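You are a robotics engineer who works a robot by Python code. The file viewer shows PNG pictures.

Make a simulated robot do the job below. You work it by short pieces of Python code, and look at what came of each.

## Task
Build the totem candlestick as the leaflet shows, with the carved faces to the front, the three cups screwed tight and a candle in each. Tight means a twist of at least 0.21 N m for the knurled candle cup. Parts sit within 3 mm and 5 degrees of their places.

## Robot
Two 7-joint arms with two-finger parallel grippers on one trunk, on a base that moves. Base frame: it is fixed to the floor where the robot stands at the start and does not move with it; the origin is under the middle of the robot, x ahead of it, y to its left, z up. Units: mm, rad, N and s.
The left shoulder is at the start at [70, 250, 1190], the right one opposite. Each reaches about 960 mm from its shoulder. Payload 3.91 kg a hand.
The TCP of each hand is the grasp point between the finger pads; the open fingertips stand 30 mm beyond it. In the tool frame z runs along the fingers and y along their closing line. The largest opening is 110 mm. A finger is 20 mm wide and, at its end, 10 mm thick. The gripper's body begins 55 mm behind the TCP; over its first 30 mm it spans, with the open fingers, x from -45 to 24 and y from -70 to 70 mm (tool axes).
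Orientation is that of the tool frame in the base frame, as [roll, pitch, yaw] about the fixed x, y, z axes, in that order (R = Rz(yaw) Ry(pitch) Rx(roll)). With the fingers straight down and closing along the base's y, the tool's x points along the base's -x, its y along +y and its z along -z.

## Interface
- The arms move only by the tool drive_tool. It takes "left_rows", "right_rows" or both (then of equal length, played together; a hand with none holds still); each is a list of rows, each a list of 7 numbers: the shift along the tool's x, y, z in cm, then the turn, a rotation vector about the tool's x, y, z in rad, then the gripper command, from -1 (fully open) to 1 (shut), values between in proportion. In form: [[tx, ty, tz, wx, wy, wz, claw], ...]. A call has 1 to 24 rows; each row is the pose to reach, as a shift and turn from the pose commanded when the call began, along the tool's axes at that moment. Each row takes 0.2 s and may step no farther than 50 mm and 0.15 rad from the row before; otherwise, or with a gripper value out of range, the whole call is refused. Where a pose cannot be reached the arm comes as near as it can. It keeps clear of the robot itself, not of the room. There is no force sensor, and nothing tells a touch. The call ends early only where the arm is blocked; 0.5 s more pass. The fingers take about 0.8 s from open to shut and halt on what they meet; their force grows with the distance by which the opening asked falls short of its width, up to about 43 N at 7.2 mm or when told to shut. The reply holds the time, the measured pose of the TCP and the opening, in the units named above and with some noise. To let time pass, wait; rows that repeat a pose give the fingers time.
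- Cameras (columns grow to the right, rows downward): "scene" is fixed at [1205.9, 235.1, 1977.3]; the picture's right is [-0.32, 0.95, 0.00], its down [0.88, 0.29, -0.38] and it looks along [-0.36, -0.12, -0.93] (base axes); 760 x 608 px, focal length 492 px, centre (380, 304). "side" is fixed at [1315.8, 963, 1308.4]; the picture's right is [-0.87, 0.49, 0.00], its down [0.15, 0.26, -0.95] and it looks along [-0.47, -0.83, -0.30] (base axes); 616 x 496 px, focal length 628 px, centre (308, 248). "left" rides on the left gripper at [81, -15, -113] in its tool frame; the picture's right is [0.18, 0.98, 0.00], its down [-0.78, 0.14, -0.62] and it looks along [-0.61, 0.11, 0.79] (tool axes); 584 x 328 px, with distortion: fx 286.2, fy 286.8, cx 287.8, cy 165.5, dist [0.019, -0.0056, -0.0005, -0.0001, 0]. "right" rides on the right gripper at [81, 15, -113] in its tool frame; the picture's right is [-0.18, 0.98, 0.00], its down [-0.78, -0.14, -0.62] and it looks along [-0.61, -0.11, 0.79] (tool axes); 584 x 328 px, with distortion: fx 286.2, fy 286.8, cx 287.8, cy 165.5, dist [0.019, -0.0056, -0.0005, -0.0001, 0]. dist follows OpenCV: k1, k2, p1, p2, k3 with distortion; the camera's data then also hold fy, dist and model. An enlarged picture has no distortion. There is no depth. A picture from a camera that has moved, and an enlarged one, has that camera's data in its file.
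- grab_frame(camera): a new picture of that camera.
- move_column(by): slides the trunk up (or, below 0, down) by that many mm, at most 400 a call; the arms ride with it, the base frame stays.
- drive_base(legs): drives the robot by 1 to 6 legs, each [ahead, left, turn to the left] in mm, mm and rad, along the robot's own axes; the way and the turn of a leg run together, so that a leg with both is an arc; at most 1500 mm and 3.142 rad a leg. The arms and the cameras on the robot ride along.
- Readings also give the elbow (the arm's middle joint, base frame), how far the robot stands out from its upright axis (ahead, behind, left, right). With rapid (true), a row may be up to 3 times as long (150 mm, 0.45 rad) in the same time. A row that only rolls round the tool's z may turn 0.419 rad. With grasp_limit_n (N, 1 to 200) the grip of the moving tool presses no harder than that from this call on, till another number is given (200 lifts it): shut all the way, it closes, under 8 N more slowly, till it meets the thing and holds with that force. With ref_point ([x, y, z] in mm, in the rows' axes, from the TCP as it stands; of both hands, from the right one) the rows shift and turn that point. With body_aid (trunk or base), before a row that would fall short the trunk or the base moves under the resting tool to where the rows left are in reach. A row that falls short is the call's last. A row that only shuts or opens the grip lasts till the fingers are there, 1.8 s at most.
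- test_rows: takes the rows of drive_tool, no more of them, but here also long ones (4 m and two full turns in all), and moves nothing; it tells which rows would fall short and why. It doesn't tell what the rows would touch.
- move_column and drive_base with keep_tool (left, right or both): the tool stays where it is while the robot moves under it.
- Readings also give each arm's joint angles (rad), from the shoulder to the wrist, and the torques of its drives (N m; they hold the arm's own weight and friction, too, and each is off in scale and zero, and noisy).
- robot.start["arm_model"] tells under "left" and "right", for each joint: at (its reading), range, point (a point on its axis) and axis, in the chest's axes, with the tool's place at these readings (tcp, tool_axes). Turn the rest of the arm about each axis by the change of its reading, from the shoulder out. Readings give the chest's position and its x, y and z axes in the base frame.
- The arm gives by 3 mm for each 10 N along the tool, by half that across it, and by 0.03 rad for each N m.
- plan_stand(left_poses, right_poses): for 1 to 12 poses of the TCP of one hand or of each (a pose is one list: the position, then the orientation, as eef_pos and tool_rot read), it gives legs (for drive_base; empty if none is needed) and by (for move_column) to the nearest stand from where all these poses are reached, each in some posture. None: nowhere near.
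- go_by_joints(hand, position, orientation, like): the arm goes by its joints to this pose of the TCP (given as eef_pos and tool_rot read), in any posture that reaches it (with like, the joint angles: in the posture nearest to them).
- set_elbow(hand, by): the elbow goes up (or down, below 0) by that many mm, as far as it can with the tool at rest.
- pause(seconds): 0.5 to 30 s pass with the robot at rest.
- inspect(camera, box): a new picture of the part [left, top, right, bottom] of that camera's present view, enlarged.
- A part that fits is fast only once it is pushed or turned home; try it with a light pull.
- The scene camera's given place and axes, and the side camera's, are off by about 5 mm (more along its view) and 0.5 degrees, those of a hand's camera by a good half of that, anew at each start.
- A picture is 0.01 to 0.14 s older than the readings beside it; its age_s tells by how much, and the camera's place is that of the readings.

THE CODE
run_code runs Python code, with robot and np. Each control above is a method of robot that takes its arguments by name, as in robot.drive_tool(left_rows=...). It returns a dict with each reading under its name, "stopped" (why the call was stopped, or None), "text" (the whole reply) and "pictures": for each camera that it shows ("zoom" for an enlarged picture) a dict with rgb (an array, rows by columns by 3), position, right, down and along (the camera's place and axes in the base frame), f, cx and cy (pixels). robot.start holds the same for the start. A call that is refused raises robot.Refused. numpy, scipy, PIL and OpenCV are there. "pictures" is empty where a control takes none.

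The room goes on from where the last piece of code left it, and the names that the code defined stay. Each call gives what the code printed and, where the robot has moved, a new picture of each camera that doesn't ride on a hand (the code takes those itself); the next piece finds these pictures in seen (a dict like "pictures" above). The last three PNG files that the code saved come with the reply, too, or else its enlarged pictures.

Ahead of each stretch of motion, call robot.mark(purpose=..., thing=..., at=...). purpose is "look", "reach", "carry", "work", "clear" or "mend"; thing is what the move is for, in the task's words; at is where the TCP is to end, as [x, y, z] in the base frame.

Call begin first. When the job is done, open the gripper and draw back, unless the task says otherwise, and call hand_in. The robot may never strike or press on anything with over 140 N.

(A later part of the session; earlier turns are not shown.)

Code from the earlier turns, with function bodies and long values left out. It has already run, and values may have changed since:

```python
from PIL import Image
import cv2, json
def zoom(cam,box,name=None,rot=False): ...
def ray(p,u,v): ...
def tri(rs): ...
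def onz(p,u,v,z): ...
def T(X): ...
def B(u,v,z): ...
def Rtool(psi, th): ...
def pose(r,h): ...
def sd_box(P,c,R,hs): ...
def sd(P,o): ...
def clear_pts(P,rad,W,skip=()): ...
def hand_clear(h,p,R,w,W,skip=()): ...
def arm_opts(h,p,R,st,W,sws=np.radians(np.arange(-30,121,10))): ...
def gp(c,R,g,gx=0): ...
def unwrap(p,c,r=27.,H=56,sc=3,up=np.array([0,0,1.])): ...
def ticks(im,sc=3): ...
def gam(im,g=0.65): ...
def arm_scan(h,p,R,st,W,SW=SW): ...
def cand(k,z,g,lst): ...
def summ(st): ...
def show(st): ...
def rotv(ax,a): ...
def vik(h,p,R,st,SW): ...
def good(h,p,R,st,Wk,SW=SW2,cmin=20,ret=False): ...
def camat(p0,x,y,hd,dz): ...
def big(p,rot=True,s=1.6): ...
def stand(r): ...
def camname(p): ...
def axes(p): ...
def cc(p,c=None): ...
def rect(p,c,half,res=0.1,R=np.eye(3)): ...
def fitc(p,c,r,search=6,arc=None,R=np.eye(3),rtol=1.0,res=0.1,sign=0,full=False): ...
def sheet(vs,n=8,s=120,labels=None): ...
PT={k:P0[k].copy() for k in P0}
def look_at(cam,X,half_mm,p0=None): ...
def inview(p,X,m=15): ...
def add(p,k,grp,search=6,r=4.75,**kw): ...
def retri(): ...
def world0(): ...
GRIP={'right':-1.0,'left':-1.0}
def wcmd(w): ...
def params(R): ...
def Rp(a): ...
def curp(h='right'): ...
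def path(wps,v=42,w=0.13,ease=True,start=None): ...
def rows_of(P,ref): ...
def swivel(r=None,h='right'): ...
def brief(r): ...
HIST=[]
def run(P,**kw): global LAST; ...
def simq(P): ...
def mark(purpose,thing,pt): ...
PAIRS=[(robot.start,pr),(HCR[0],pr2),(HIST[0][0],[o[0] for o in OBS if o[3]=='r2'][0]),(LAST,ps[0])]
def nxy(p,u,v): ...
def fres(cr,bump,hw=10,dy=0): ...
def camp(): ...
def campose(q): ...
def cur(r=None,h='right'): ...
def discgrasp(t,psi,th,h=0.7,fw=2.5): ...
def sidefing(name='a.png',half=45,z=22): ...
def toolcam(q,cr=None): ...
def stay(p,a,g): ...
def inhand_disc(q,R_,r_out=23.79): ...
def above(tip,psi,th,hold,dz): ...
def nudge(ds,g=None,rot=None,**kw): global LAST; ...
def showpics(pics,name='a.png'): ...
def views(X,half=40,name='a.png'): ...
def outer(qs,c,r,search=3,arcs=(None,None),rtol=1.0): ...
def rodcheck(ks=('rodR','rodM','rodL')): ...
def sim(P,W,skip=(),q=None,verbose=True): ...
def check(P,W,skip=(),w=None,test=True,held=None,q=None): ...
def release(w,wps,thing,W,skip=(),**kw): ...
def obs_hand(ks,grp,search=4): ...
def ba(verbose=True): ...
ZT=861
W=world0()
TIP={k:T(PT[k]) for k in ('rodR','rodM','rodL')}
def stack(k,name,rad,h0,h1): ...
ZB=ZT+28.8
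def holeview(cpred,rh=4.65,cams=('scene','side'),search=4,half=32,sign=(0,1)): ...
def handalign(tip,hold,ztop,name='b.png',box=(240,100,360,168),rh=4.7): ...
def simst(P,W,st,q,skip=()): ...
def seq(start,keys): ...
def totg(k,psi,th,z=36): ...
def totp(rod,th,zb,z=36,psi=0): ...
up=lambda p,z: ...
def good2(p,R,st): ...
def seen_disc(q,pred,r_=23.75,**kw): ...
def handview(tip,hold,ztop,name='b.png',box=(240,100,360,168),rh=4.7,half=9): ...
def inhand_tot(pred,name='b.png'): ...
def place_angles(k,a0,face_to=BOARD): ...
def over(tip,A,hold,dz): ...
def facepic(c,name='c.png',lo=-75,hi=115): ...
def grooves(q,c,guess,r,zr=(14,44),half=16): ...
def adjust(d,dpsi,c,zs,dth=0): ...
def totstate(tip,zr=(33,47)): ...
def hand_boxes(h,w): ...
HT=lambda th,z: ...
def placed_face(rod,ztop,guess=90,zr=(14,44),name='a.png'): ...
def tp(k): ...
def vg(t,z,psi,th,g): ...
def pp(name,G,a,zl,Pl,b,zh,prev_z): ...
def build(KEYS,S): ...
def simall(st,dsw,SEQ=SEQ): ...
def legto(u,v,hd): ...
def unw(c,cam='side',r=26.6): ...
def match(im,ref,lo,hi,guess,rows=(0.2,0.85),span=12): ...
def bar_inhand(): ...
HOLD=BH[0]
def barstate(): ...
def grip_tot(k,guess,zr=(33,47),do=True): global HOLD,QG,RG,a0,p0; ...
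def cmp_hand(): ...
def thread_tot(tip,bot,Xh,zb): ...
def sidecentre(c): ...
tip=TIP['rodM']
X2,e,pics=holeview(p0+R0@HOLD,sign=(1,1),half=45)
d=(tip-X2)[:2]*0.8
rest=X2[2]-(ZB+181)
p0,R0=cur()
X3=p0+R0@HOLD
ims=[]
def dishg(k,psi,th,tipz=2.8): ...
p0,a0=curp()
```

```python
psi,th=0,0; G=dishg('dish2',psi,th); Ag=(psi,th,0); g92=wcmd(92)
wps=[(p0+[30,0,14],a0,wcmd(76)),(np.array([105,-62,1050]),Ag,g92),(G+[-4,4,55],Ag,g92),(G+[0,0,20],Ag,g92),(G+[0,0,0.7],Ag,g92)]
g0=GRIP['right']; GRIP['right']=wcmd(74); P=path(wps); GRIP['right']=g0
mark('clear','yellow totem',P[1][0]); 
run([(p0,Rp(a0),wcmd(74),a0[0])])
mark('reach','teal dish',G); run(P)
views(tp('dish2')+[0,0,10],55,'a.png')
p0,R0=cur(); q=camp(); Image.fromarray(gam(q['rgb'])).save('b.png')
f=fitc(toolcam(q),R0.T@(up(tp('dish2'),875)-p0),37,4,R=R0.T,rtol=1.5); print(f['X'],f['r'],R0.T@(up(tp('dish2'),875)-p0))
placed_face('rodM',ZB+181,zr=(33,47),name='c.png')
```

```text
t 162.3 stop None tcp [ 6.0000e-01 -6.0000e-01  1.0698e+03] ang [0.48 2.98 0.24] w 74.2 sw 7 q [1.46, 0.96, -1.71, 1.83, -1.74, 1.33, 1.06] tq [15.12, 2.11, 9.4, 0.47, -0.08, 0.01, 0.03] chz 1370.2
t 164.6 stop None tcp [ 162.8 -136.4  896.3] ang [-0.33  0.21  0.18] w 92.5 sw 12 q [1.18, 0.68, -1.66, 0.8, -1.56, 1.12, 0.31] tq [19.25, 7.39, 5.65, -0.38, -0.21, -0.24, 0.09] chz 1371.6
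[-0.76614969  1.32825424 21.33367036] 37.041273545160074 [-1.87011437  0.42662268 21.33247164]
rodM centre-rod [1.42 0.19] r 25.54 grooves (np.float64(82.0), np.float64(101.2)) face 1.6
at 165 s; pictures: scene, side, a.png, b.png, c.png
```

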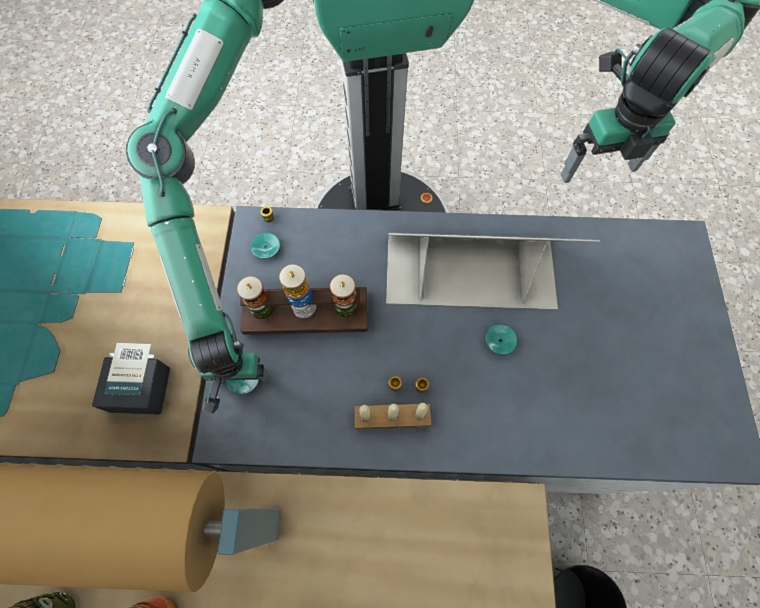

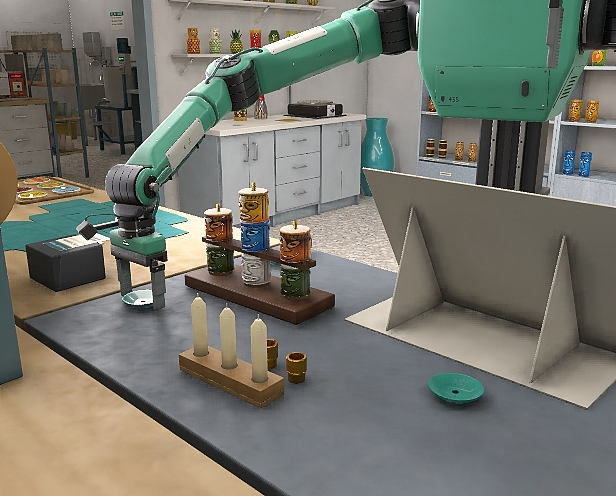

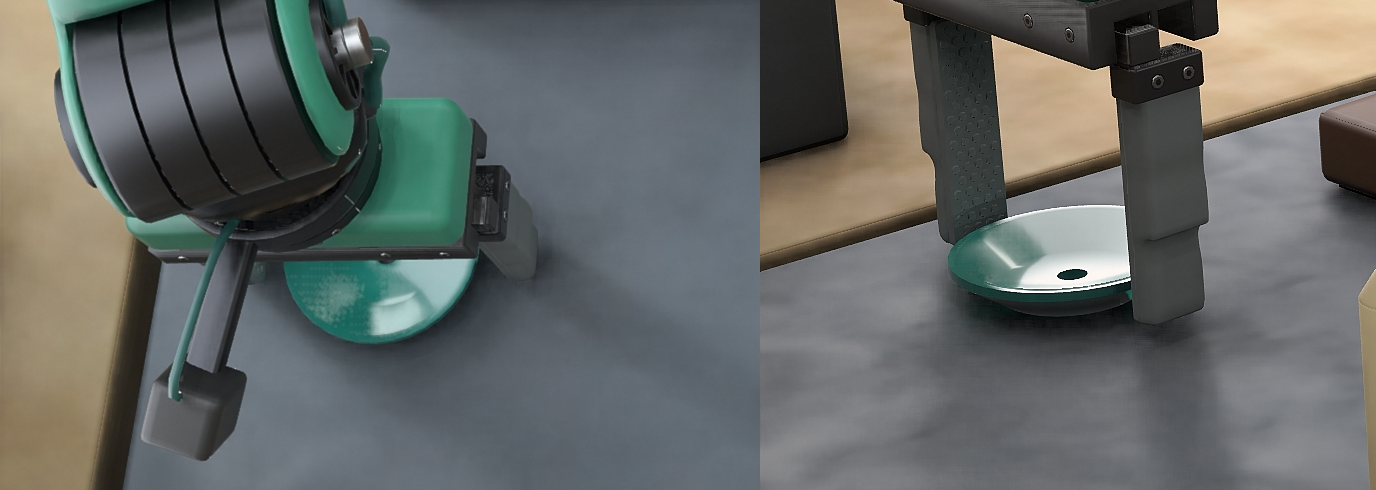

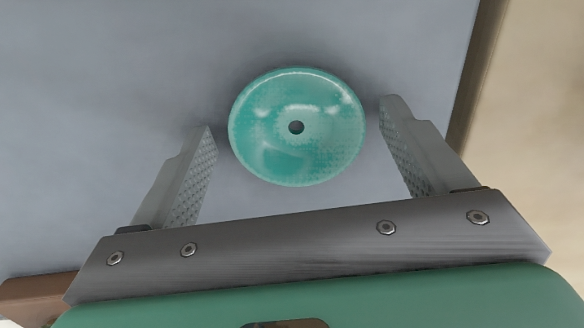

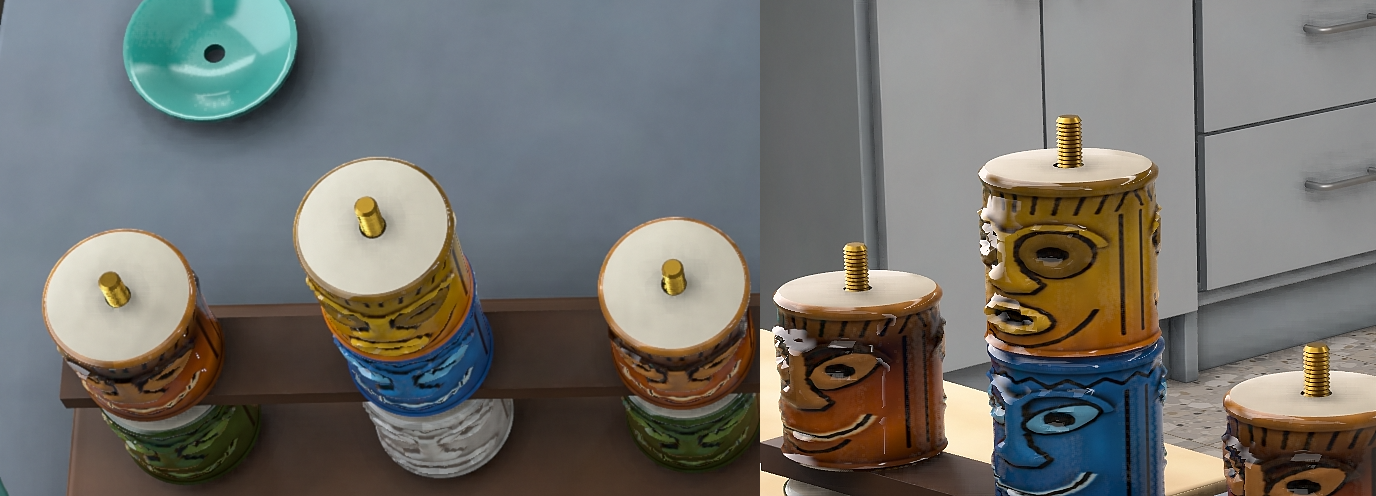

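```python
nudge([[-1,-0.7,-1.8]]*2,g=[wcmd(82),1.0],grasp_limit_n=18)
def dish_inhand(pred):
    """rim centre and hole centre in the tool frame"""
    p0,R0=cur(); q=zoom('right',[170,50,430,196]); tc=toolcam(q)
    f=fitc(tc,R0.T@(pred-p0),37,3,R=R0.T,rtol=1.2); Xr=tc['position']+(f['X']-tc['position'])*37.0/f['r']
    fh=fitc(tc,Xr+R0.T@[0,0,-9],4.55,2.5,R=R0.T,rtol=0.6,sign=0)
    print('rim',Xr.round(2),round(f['r'],2),round(f['e'],2),'hole-rim (table axes)',(R0@(fh['X']-Xr)).round(2),round(fh['r'],2))
    return Xr,fh['X'],q
Xr,HOLD,QG=dish_inhand(up(tp('dish2'),875)); Image.fromarray(gam(QG['rgb'])).save('b.png'); p0,a0=curp(); RG=Rp(a0); print(p0+RG@HOLD,tp('dish2'))
views(tp('dish2')+[0,0,10],55,'a.png')
```

```text
t 166.3 stop None tcp [ 160.9 -137.7  894.1] ang [-0.33  0.33  0.18] w 72.5 sw 12 q [1.18, 0.69, -1.66, 0.81, -1.56, 1.11, 0.31] tq [18.06, 7.53, 5.41, -0.27, -0.15, -0.01, 0.07] chz 1371.6
rim [ 0.45  0.3  19.37] 36.93 0.16 hole-rim (table axes) [-0.35  0.07 -9.  ] 4.63
[ 161.08050626 -137.83334781  865.75046744] [ 160.97299407 -136.73799181  865.95641101]
at 166 s; pictures: scene, side, b.png, a.png
```

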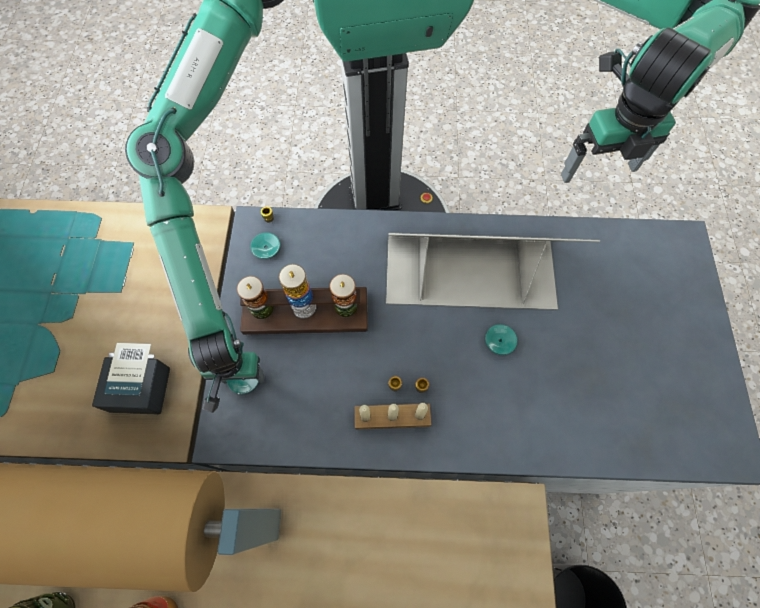

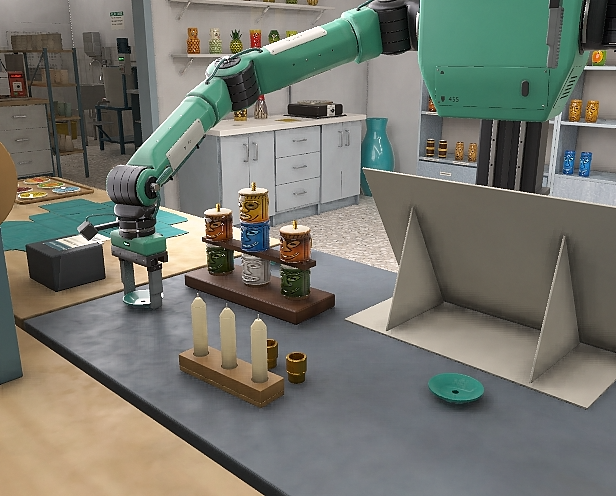

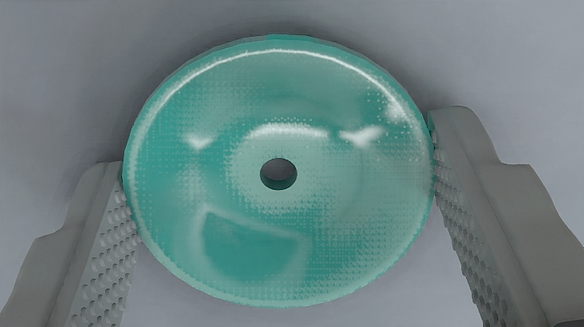

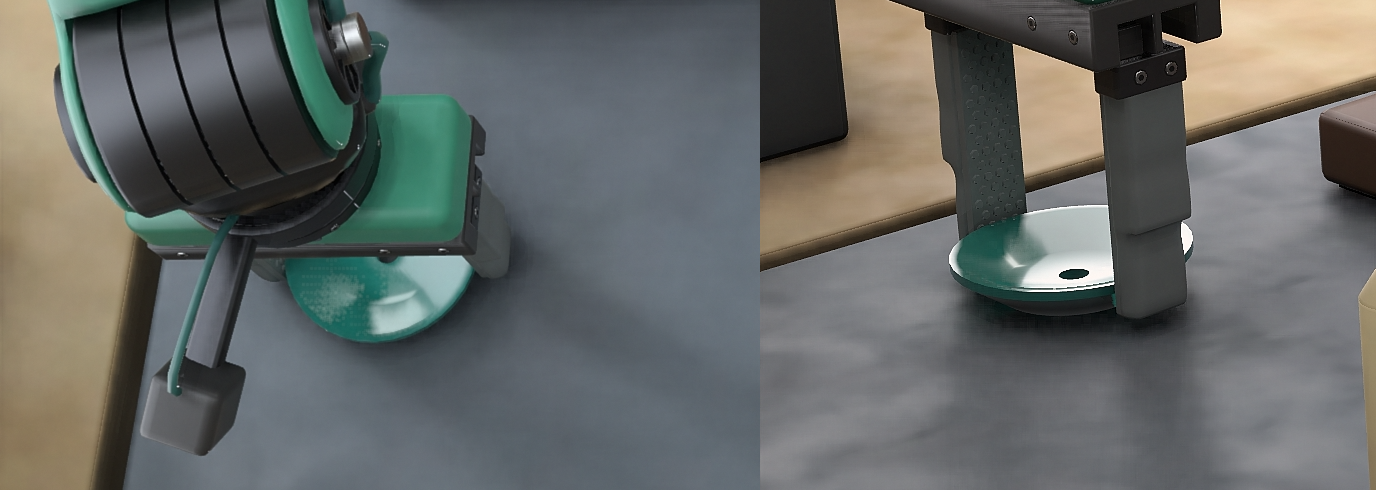

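```python
W.pop('dish2',None); tip=TIP['rodR']; A=tuple(a0); H=over(tip,A,HOLD,9.0); RIM=Xr.copy()
P=path([(p0+[-2,0,28],A,None),(np.array([112,-125,1015]),A,None),(np.array([55,-111,H[2]+8]),A,None),(H+[13,-2,4],A,None),(H,A,None)])
check(P,W,held=(HOLD,37,-5,9),w=74,test=False)
def dishstate(tip,name='a.png'):
    p0,R0=cur(); Xr,Xh_t,q=dish_inhand(p0+R0@RIM); pred=p0+R0@Xh_t
    qs=look_at('scene',B(*pred),45); fs=fitc(cc(qs),B(*pred),4.55,4,rtol=0.45,sign=0)
    qd=look_at('side',B(*pred),45); best=None
    pr=p0+R0@Xr
    X,e=None,None
    fd=fitc(cc(qd),B(*pr),37,6,rtol=2.5)
    dv=R0@(Xh_t-Xr); o,d=ray(cc(qd),*fd['uv']); X,e=tri([ray(cc(qs),*fs['uv']),(o+B(*dv)-B(0,0,0),d)]); X=T(X)
    print('hole-tip tri',(X-tip).round(2),np.round(e,2),'r',round(fs['r'],2),round(fd['r'],2),'scene at pred z',(T(fs['X'])-tip).round(2),'pred',(pred-tip).round(2))
    showpics([(qs,fs),(qd,fd)],name)
    q2=zoom('right',[240,100,340,156]); Image.fromarray(np.hstack([gam(q['rgb'])[:327],gam(q2['rgb'])[:327]])).save('b.png')
    return X,pred,Xh_t,Xr
mark('carry','teal dish',H-[0,0,18]); run(P); X,pred,Xh_t,Xr=dishstate(tip)
```

```text
8 rows; hand clearance 20.1 yellowM at row 7; [89, 78, 65, 70, 50, 36, 22, 20]
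held clearance (np.float64(4.0), 'rodR') [69, 66, 69, 45, 23, 17, 8, 4]
arm clearance (np.float64(98.7), 'brownR', 0) joint margin (np.float64(0.65), 6, 5) max step 0.17 err 0.0001 min q6 1.14 end q [1.43, 1.14, -1.69, 1.78, -1.69, 1.33, 0.84] elbow [-258. -354. 1344.]
t 168.3 stop None tcp [  -2.2  -99.7 1067.3] ang [-0.3   0.24 -0.18] w 44.9 sw 8 q [1.47, 1.14, -1.73, 1.8, -1.68, 1.33, 0.86] tq [13.47, 2.5, 9.55, 0.5, 0.0, 0.05, 0.06] chz 1368.8
rim [ 3.26 -2.7  19.12] 37.07 0.37 hole-rim (table axes) [ 2. -3. -9.] 4.42
hole-tip tri [2.85 4.95 8.95] [2.97 2.97] r 4.16 36.97 scene at pred z [5.6  3.41 9.46] pred [4.33 0.03 9.46]
at 170 s; pictures: scene, side, a.png, b.png
```

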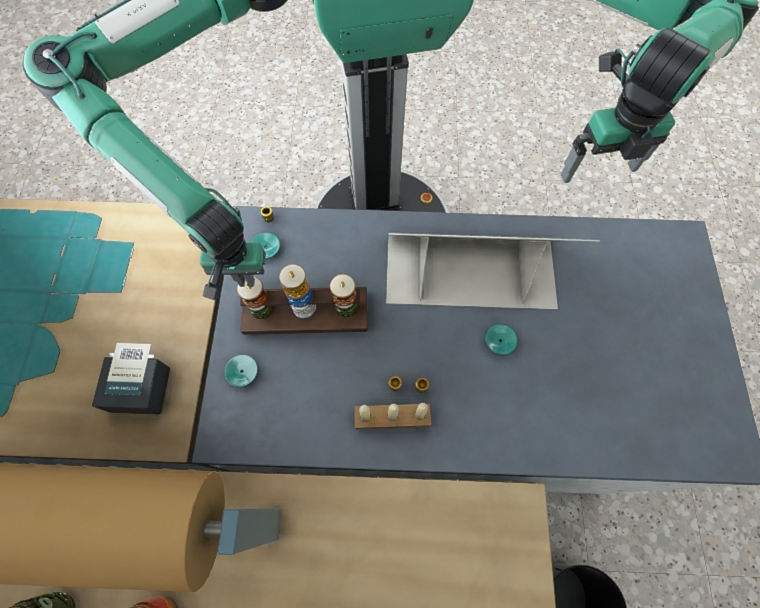

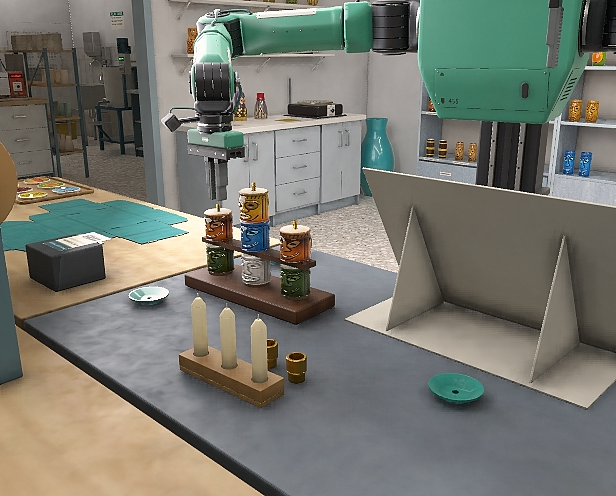

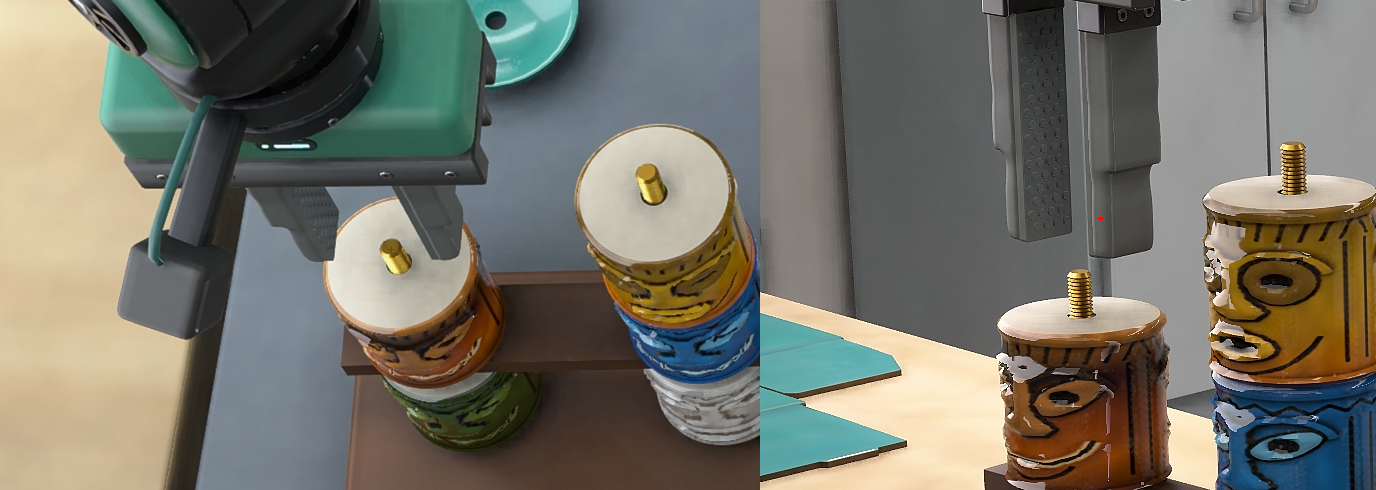

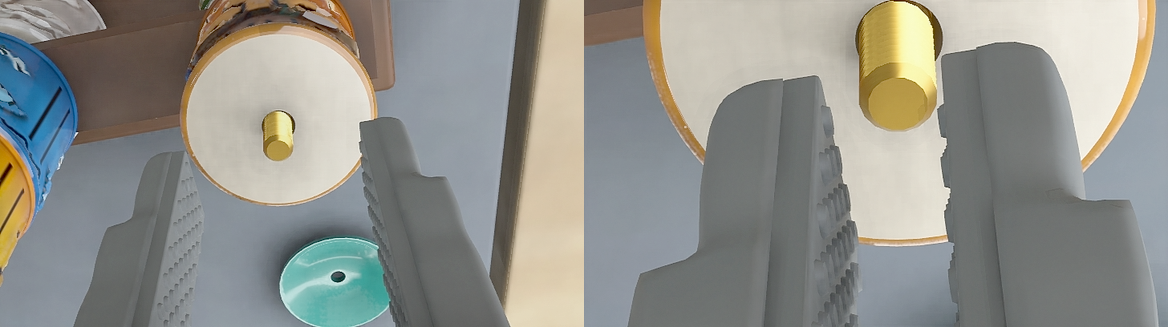

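```python
print([ (p.round(0).tolist(),g) for p,R,g,_ in HIST[-1][1]])
print(HIST[-1][2]['text'])
r=robot.grab_frame(camera='scene'); print({k:v for k,v in r.items() if k not in('pictures','text')}); print(r['text'])
S=seen['scene']; g=T(onz(cc(S),240,371,872)); print(g)
t=up(g,875); qs=[look_at(cam,B(*t),45) for cam in ('scene','side')]
f=fitc(cc(qs[0]),B(*t),37,6,rtol=1.2); t=T(f['X']); print(t,f['r'],f['e'])
X,e,pics=holeview(up(t,866),sign=(1,1),half=45); print(X,e,[round(f['r'],2) for q,f in pics]); showpics(pics)
```

```text
[([160.0, -138.0, 916.0], 1.0), ([149.0, -135.0, 955.0], 1.0), ([129.0, -130.0, 990.0], 1.0), ([107.0, -124.0, 1023.0], 1.0), ([84.0, -118.0, 1056.0], 1.0), ([51.0, -110.0, 1075.0], 1.0), ([12.0, -102.0, 1071.0], 1.0), ([-1.0, -100.0, 1067.0], 1.0)]
time: 168.3
left_eef_pos: [584.9, 416.9, 1319.4]
left_tool_rot: [-3.141, -0.003, -2.621]
left_gripper_width: 110.1
left_joint angles: [1.559, 0.798, -1.176, 1.721, -1.52, 1.953, -2.21]
left_joint torques: [21.9, -0.2, 8.66, 1.47, 0.04, -0.66, 0.05]
left_elbow: [257.5, 535.9, 1370.8]
right_eef_pos: [880.8, -169.6, 1067.5]
right_tool_rot: [3.138, -0.004, 0.344]
right_gripper_width: 44.9
right_joint angles: [1.471, 1.143, -1.731, 1.803, -1.681, 1.333, 0.855]
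right_joint torques: [13.47, 2.5, 9.55, 0.5, 0.0, 0.05, 0.06]
right_elbow: [724.9, -498.9, 1347.2]
right joints allow a turn about the tool's z of: [2.094, -3.84]
trunk travel left (down, up): [-806.0, 134.0]
robot x, y, heading: [205.4, -103.1, 0.525]
stands out: [655.0, 290.0, 606.0, 682.0]
chest position: [208.1, -98.6, 1368.8]
chest axes: [[0.8667, 0.4988, -0.004], [-0.4988, 0.8667, 0.0005], [0.0037, 0.0016, 1.0]]
{'stopped': None, 'taken': ''}
taken
[ 144.32974426 -144.92377792  872.        ]
[ 143.50980933 -142.39635408  875.        ] 37.00240874541204 0.03756177835246177
[ 143.42819017 -142.36355887  865.97715922] [0.01 0.01] [np.float64(4.51), np.float64(4.47)]
at 170 s; pictures: a.png
```

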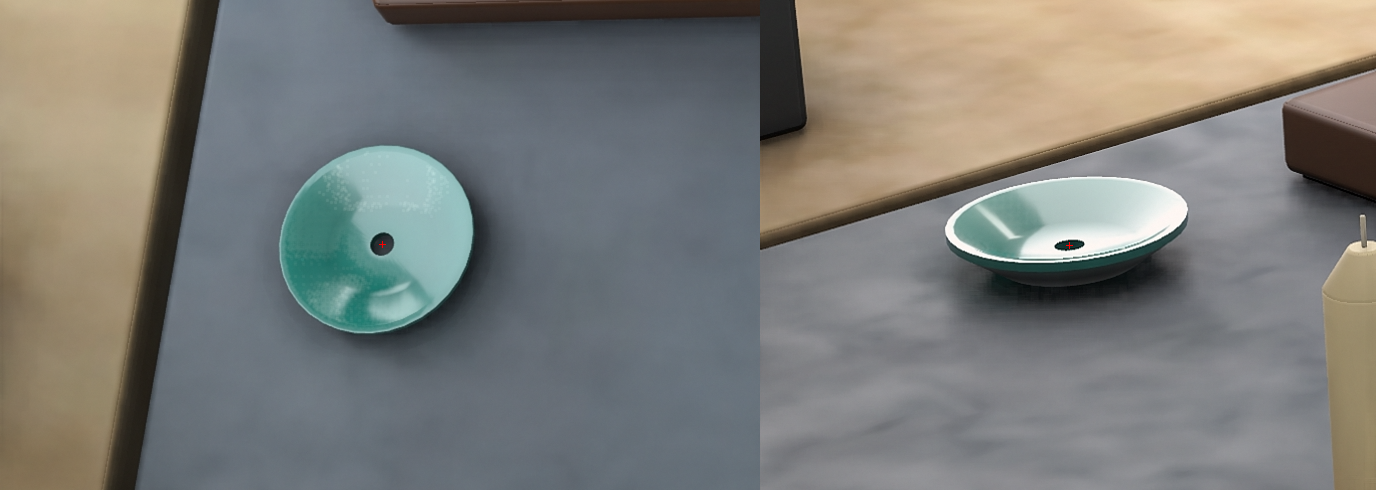

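```python
seenw=[]
for L,pic in PAIRS:
    try: seenw.append((L['time'],L['right_gripper_width'],round(L['right_eef_pos'][2])))
    except Exception as e: pass
print(seenw)
import linecache,re
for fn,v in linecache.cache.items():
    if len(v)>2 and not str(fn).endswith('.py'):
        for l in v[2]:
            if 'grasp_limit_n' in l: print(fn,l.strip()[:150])
p=PAIRS[-2][1]; print(PAIRS[-2][0]['time'])
Image.fromarray(cv2.resize(gam(QG['rgb']),None,fx=2.2,fy=2.2,interpolation=cv2.INTER_CUBIC)).save('a.png')
q=robot.grab_frame(camera='right')['pictures']['right']; Image.fromarray(gam(q['rgb'])).save('b.png')
```

```text
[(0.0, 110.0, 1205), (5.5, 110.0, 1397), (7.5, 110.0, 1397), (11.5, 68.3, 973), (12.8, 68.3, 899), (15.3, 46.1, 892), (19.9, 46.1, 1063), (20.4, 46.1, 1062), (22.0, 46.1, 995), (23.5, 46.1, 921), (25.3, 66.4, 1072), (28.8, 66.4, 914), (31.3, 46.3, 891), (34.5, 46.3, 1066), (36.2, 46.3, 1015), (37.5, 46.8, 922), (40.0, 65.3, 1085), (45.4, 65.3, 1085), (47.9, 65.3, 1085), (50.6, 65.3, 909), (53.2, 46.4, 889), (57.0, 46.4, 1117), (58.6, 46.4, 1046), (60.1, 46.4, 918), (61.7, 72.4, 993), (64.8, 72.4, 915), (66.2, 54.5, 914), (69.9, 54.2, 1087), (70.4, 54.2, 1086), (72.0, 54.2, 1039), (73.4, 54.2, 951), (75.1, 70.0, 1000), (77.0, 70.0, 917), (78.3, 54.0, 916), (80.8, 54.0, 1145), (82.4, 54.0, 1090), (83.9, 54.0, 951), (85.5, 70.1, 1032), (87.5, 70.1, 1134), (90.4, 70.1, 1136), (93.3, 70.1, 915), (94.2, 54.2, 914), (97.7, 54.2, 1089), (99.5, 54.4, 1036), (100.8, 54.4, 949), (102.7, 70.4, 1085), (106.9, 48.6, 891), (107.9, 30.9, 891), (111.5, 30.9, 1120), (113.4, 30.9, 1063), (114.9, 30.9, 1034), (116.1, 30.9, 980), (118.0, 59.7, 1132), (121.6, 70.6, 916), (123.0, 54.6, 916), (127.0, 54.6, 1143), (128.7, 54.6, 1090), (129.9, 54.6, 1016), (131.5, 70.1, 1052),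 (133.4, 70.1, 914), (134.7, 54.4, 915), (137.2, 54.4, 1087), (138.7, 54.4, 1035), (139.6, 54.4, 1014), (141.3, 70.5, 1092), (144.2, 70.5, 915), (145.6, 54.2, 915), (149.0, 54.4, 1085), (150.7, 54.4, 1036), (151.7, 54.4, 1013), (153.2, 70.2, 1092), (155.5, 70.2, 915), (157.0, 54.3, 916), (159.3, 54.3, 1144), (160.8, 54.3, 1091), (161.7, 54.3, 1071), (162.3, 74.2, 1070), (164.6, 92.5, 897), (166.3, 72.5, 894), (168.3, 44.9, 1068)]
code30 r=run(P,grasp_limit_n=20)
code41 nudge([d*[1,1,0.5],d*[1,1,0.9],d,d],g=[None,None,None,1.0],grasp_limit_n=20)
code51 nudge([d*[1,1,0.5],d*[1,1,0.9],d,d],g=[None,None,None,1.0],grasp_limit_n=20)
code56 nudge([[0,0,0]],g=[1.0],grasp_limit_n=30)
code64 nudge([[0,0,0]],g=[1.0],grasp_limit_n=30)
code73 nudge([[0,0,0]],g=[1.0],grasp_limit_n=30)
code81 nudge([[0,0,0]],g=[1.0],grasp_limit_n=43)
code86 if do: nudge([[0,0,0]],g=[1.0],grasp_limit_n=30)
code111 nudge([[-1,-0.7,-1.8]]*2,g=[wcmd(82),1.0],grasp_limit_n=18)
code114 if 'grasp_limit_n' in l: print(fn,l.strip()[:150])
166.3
at 170 s; pictures: a.png, b.png
```

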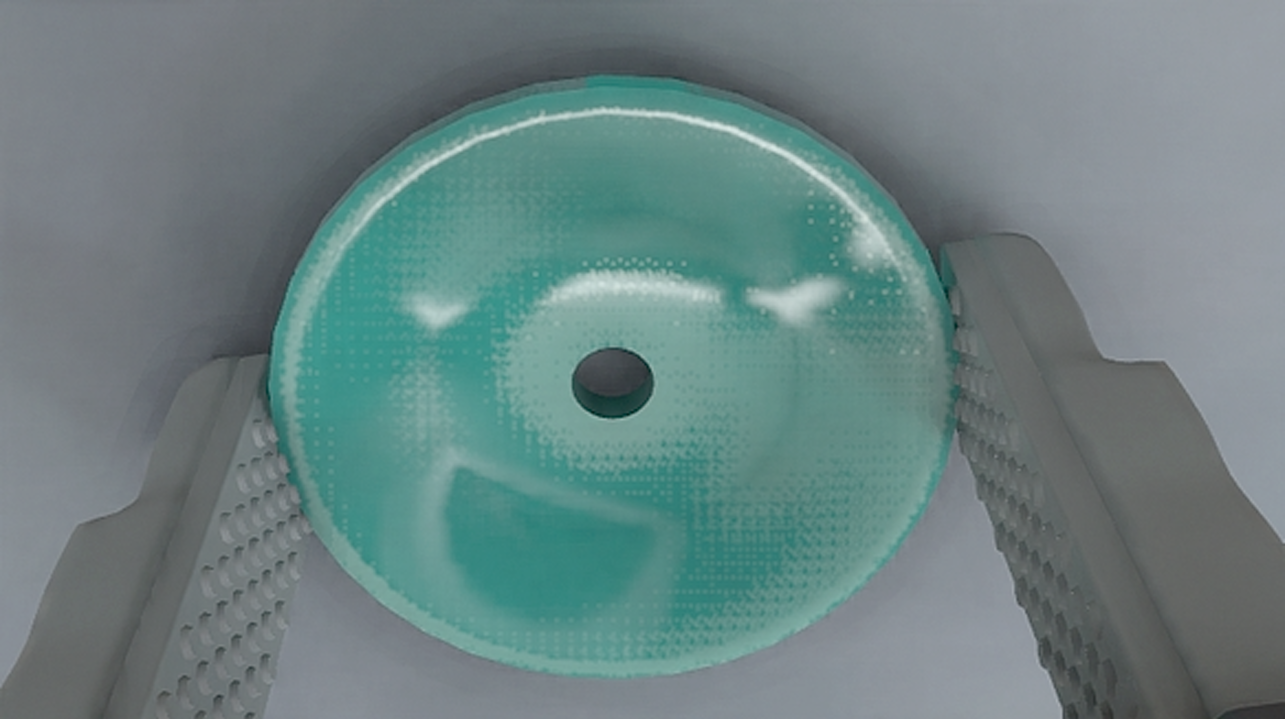

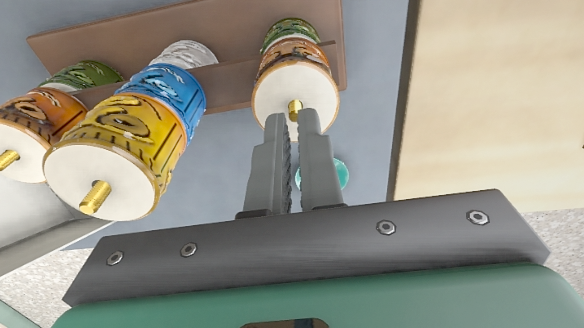

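```python
PT['dish2']=B(*X); W['dish2']=('c',X[0],X[1],37,861,876)
r=robot.inspect(camera='right',box=[200,60,400,172]); 
p0,a0=curp(); Ag=(0,0,0); G=np.array([X[0]+0.3,X[1],890.3]); g92=wcmd(90)
GRIP['right']=wcmd(40)
P=path([(p0+[35,-5,4],Ag,wcmd(60)),(np.array([100,-128,1020]),Ag,g92),(G+[-4,1,55],Ag,g92),(G+[0,0,20],Ag,g92),(G,Ag,g92)])
check(P,W,skip=('dish2',),test=False)
mark('mend','teal dish',G); run(P)
views(tp('dish2')+[0,0,10],55,'a.png')
Xr,Xh_t,q=dish_inhand(up(tp('dish2'),875)); Image.fromarray(gam(q['rgb'])).save('b.png')
```

```text
8 rows; hand clearance 24.2 rodR at row 0; [24, 30, 48, 62, 61, 71, 75, 71]
arm clearance (np.float64(75.4), 'brownR', 7) joint margin (np.float64(0.67), 6, 0) max step 0.14 err 0.0001 min q6 1.09 end q [1.19, 0.72, -1.72, 0.87, -1.53, 1.09, 0.34] elbow [-172. -233. 1252.]
t 172.2 stop None tcp [ 142.3 -141.2  890.6] ang [ 0.2  -0.17  0.2 ] w 90.0 sw 14 q [1.19, 0.74, -1.7, 0.9, -1.56, 1.09, 0.35] tq [17.79, 6.54, 6.27, -0.88, -0.21, -0.22, 0.07] chz 1370.8
rim [ 1.82  1.56 15.62] 36.99 0.16 hole-rim (table axes) [-0.33 -0.01 -9.  ] 4.65
at 172 s; pictures: scene, side, a.png, b.png
```

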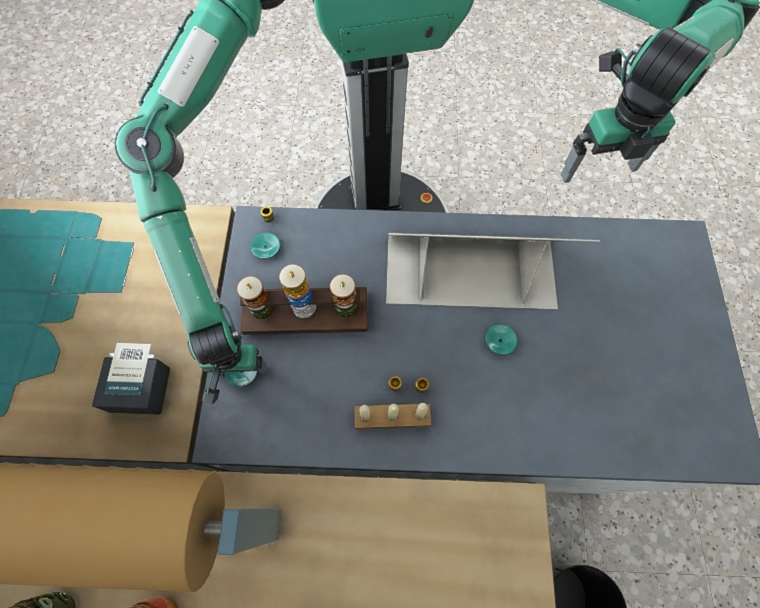

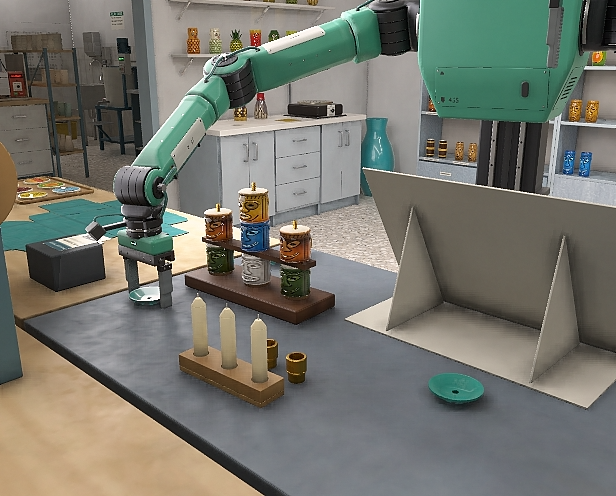

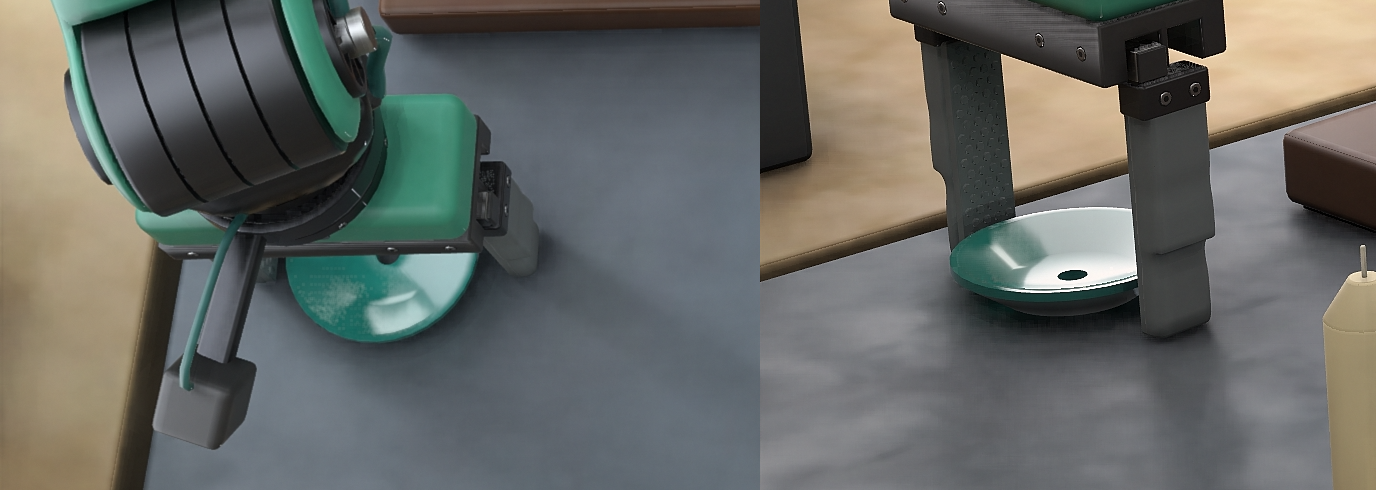

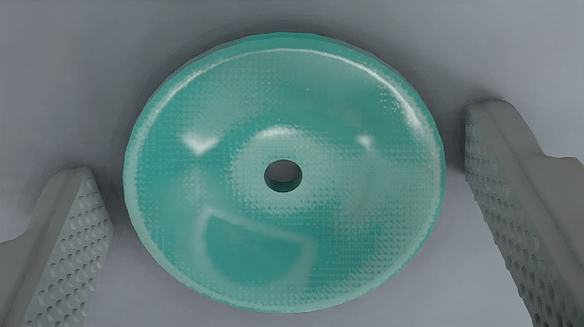

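```python
nudge([[0.3,-1.2,0.2]]*2,g=[wcmd(80),wcmd(69)],grasp_limit_n=8)
RIM,HOLD,QG=dish_inhand(up(tp('dish2'),875)); p0,a0=curp(); RG=Rp(a0)
nudge([[0,0,2],[0,0,5],[0,0,5]])
p1,R1=cur(); Xr,Xh_t,q=dish_inhand(p1+R1@RIM); Image.fromarray(np.hstack([gam(QG['rgb']),gam(q['rgb'])])).save('b.png'); views(tp('dish2')+[0,0,10],55,'a.png')
```

```text
t 173.8 stop None tcp [ 143.  -142.9  890. ] ang [-0.07 -0.09  0.04] w 72.7 sw 15 q [1.19, 0.74, -1.7, 0.9, -1.56, 1.09, 0.35] tq [17.7, 6.9, 5.89, 0.19, 0.09, 0.01, 0.07] chz 1370.8
rim [ 0.58  0.06 15.33] 36.91 0.22 hole-rim (table axes) [-0.64 -0.15 -9.  ] 4.65
t 174.4 stop None tcp [ 144.1 -142.6  894.3] ang [-0.07 -0.08  0.02] w 72.9 sw 13 q [1.2, 0.74, -1.7, 0.91, -1.56, 1.1, 0.36] tq [18.14, 6.93, 6.81, -0.67, 0.0, 0.02, 0.02] chz 1370.8
rim [ 0.93  0.24 14.9 ] 37.13 0.2 hole-rim (table axes) [-0.74 -0.01 -9.  ] 4.63
at 174 s; pictures: scene, side, b.png, a.png
```

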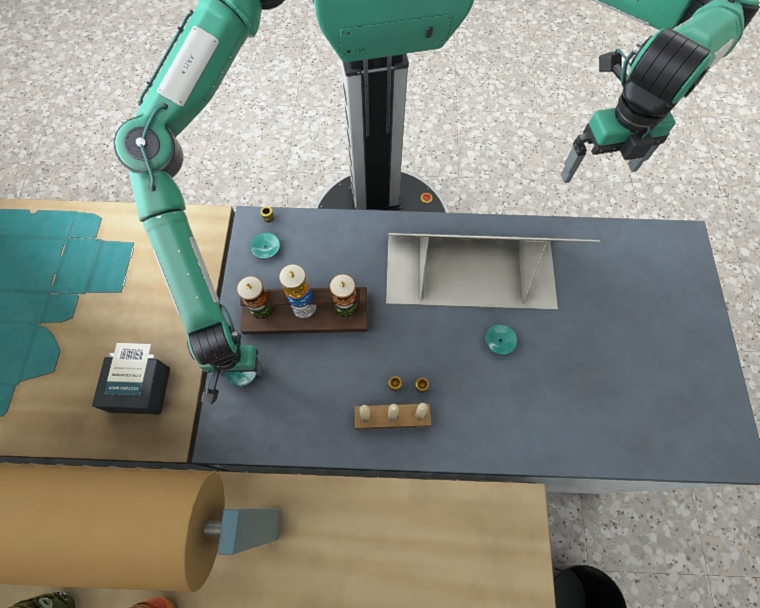

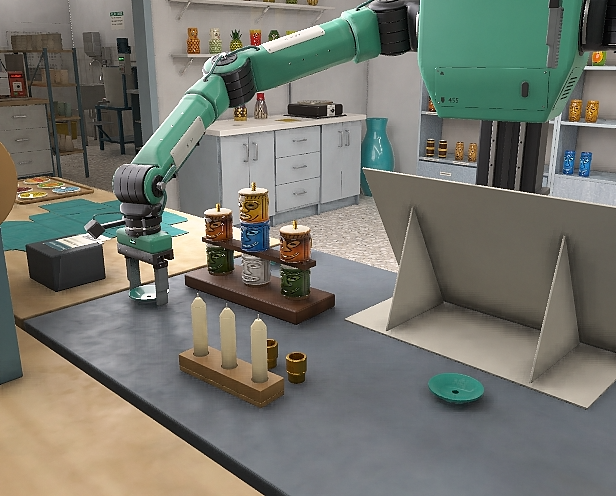

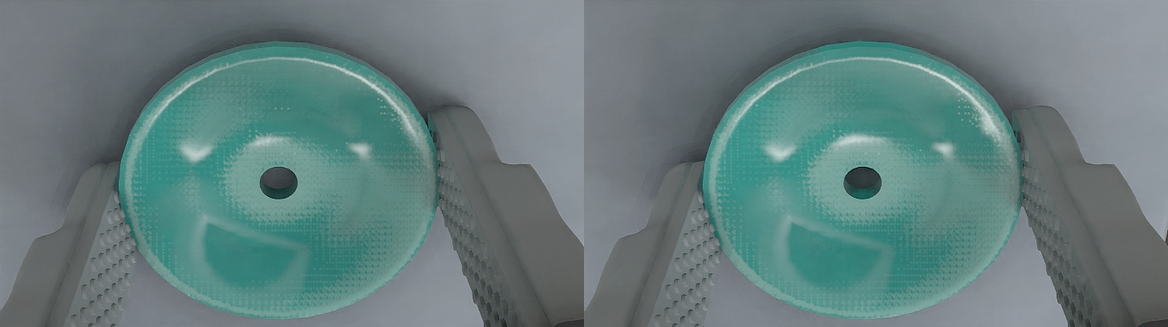

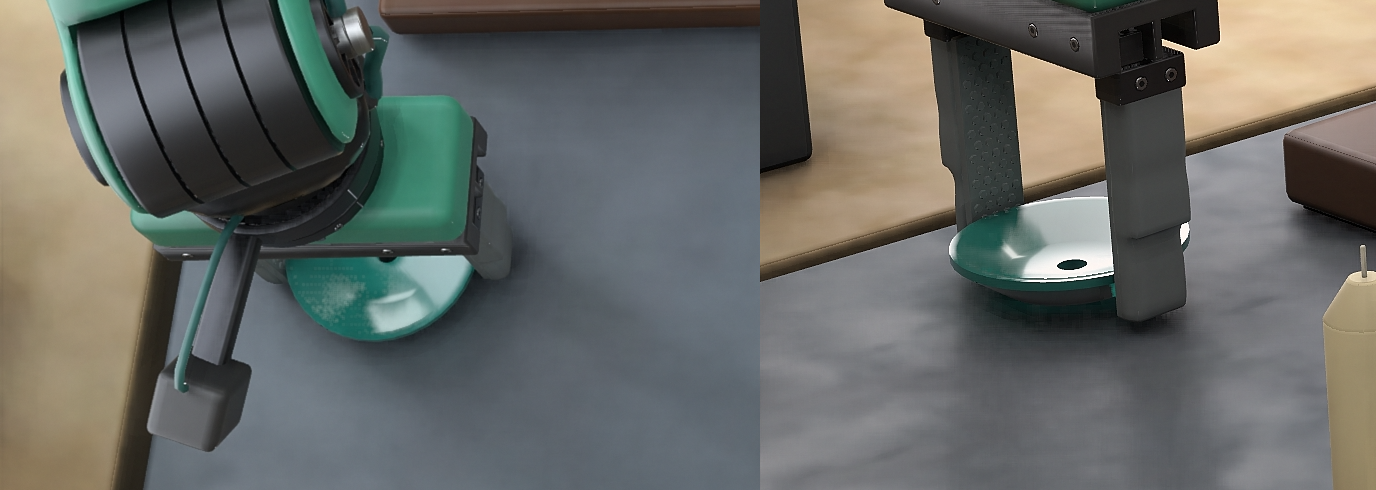

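```python
def flow(qa,qb,pts,h=14):
    o=[]
    a=cv2.cvtColor(qa['rgb'],cv2.COLOR_RGB2GRAY).astype(np.float32); b_=cv2.cvtColor(qb['rgb'],cv2.COLOR_RGB2GRAY).astype(np.float32)
    for x,y in pts:
        t=a[y-h:y+h,x-h:x+h]; s=b_[y-h-6:y+h+6,x-h-6:x+h+6]
        m=cv2.matchTemplate(cv2.resize(s,None,fx=4,fy=4,interpolation=cv2.INTER_CUBIC),cv2.resize(t,None,fx=4,fy=4,interpolation=cv2.INTER_CUBIC),cv2.TM_CCOEFF_NORMED); j,i=np.unravel_index(m.argmax(),m.shape); o.append((i/4-6,j/4-6,round(float(m.max()),2)))
    return o
LAST=robot.pause(seconds=1.5); brief(LAST)
p1,R1=cur(); Xr,Xh_t,q2=dish_inhand(p1+R1@RIM)
pts=[(279,183),(279,45),(160,90),(400,85),(170,280),(400,270),(290,305)]
print(flow(QG,q,pts)); print(flow(q,q2,pts))
Image.fromarray(np.hstack([gam(q['rgb']),gam(q2['rgb'])])).save('b.png'); views(tp('dish2')+[0,0,10],55,'a.png')
```

```text
t 175.9 stop None tcp [ 144.1 -142.5  893.9] ang [-0.07 -0.09  0.02] w 72.9 sw 13 q [1.2, 0.74, -1.7, 0.91, -1.56, 1.1, 0.36] tq [18.57, 7.12, 6.6, -0.71, -0.13, -0.09, 0.06] chz 1370.8
rim [ 0.87  0.21 15.  ] 37.1 0.21 hole-rim (table axes) [-0.74 -0.03 -9.  ] 4.64
[(np.float64(0.0), np.float64(0.0), 0.72), (np.float64(0.0), np.float64(0.0), 0.99), (np.float64(0.0), np.float64(0.0), 1.0), (np.float64(0.0), np.float64(0.0), 0.99), (np.float64(0.0), np.float64(0.0), 0.97), (np.float64(0.0), np.float64(0.0), 0.95), (np.float64(0.0), np.float64(0.0), 0.97)]
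[(np.float64(0.0), np.float64(0.0), 0.98), (np.float64(0.0), np.float64(0.0), 1.0), (np.float64(0.0), np.float64(0.0), 1.0), (np.float64(0.0), np.float64(0.0), 1.0), (np.float64(0.0), np.float64(0.0), 0.98), (np.float64(0.0), np.float64(0.0), 0.98), (np.float64(0.0), np.float64(0.0), 0.99)]
at 176 s; pictures: scene, side, b.png, a.png
```

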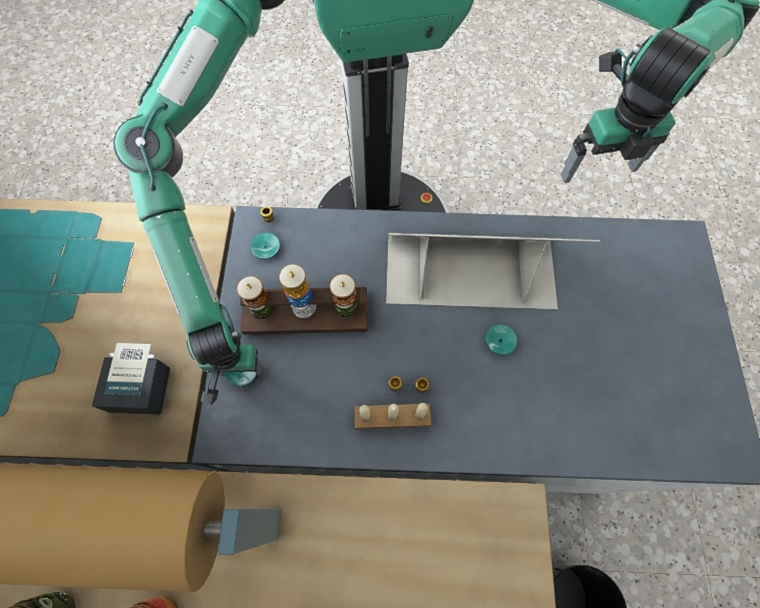

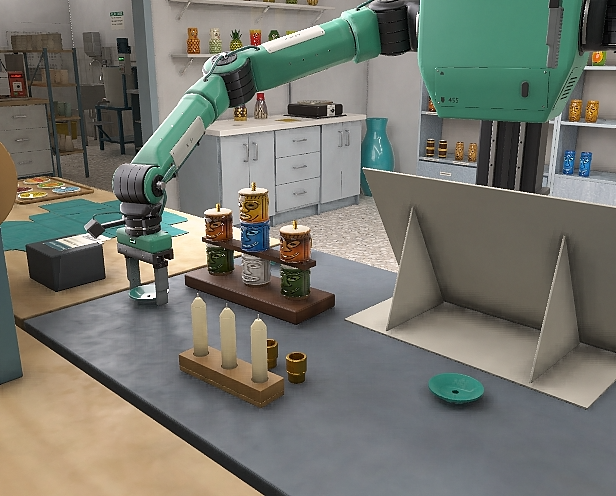

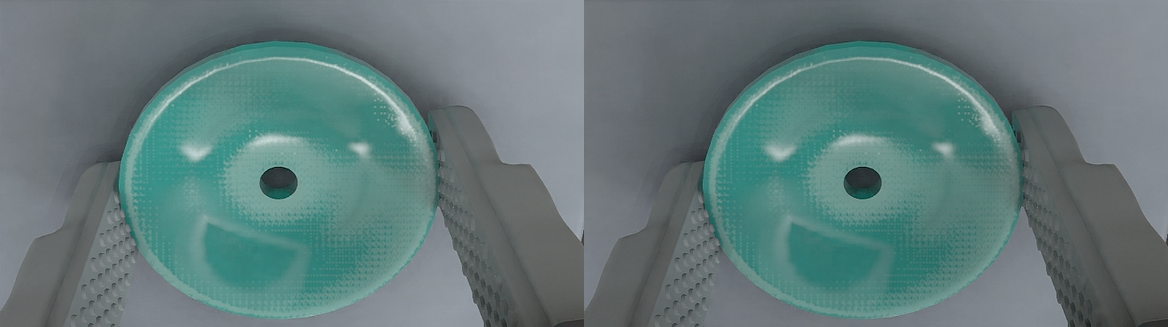

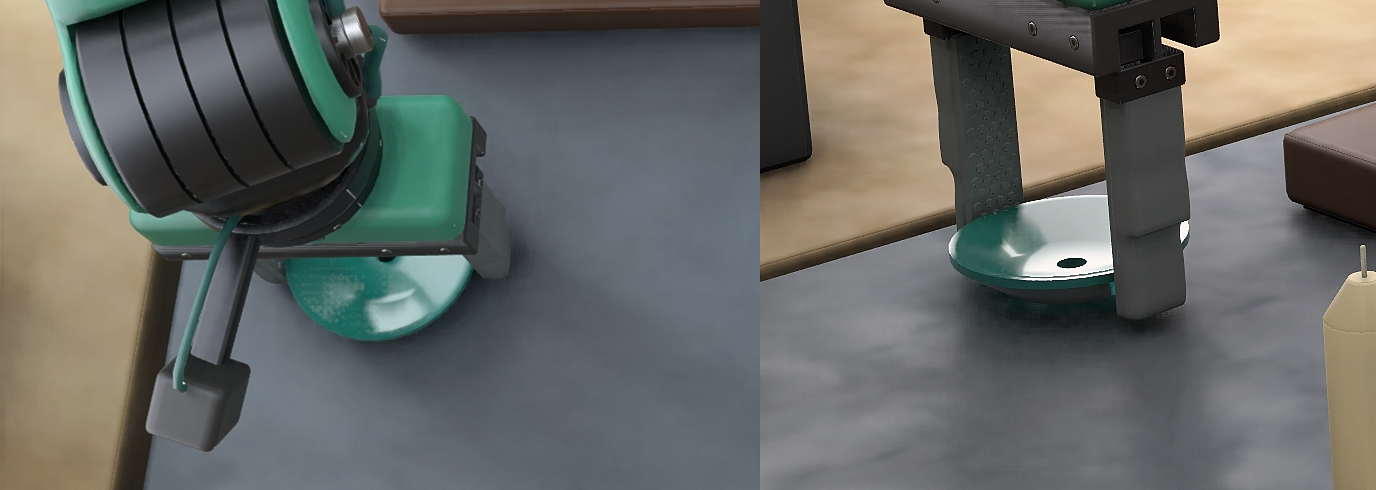

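```python
W.pop('dish2',None); tip=TIP['rodR']; A=tuple(a0); H=over(tip,A,HOLD,9.5)
p1,a1=curp()
P=path([(p1+[-2,0,25],A,None),(np.array([105,-128,1015]),A,None),(np.array([55,-112,H[2]+8]),A,None),(H+[13,-2,4],A,None),(H,A,None)],v=32)
check(P,W,held=(HOLD,37,-5,9),w=74,test=False)
mark('carry','teal dish',H-[0,0,18]); run(P); assert LAST['right_gripper_width']>71.5
X,pred,Xh_t,Xr=dishstate(tip)
```

```text
10 rows; hand clearance 19.8 brownR at row 9; [74, 69, 59, 57, 64, 50, 39, 28, 21, 19]
held clearance (np.float64(4.5), 'rodR') [53, 51, 61, 56, 41, 25, 23, 11, 9, 4]
arm clearance (np.float64(90.4), 'brownR', 0) joint margin (np.float64(0.66), 6, 7) max step 0.11 err 0.0000 min q6 1.12 end q [1.44, 1.13, -1.72, 1.77, -1.68, 1.33, 0.84] elbow [-256. -353. 1345.]
t 178.4 stop None tcp [  -1.2 -101.2 1064.2] ang [-0.06 -0.11 -0.01] w 72.9 sw 8 q [1.48, 1.14, -1.74, 1.79, -1.66, 1.33, 0.84] tq [13.28, 2.2, 9.63, 0.19, 0.0, 0.06, 0.03] chz 1366.2
rim [ 0.83  0.54 14.55] 37.23 0.25 hole-rim (table axes) [-0.44  0.26 -9.  ] 4.6
hole-tip tri [-0.63 -0.55 11.09] [0.56 0.56] r 4.62 37.59 scene at pred z [-0.24 -0.91 10.92] pred [ 0.36 -1.39 10.92]
at 178 s; pictures: scene, side, a.png, b.png
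```

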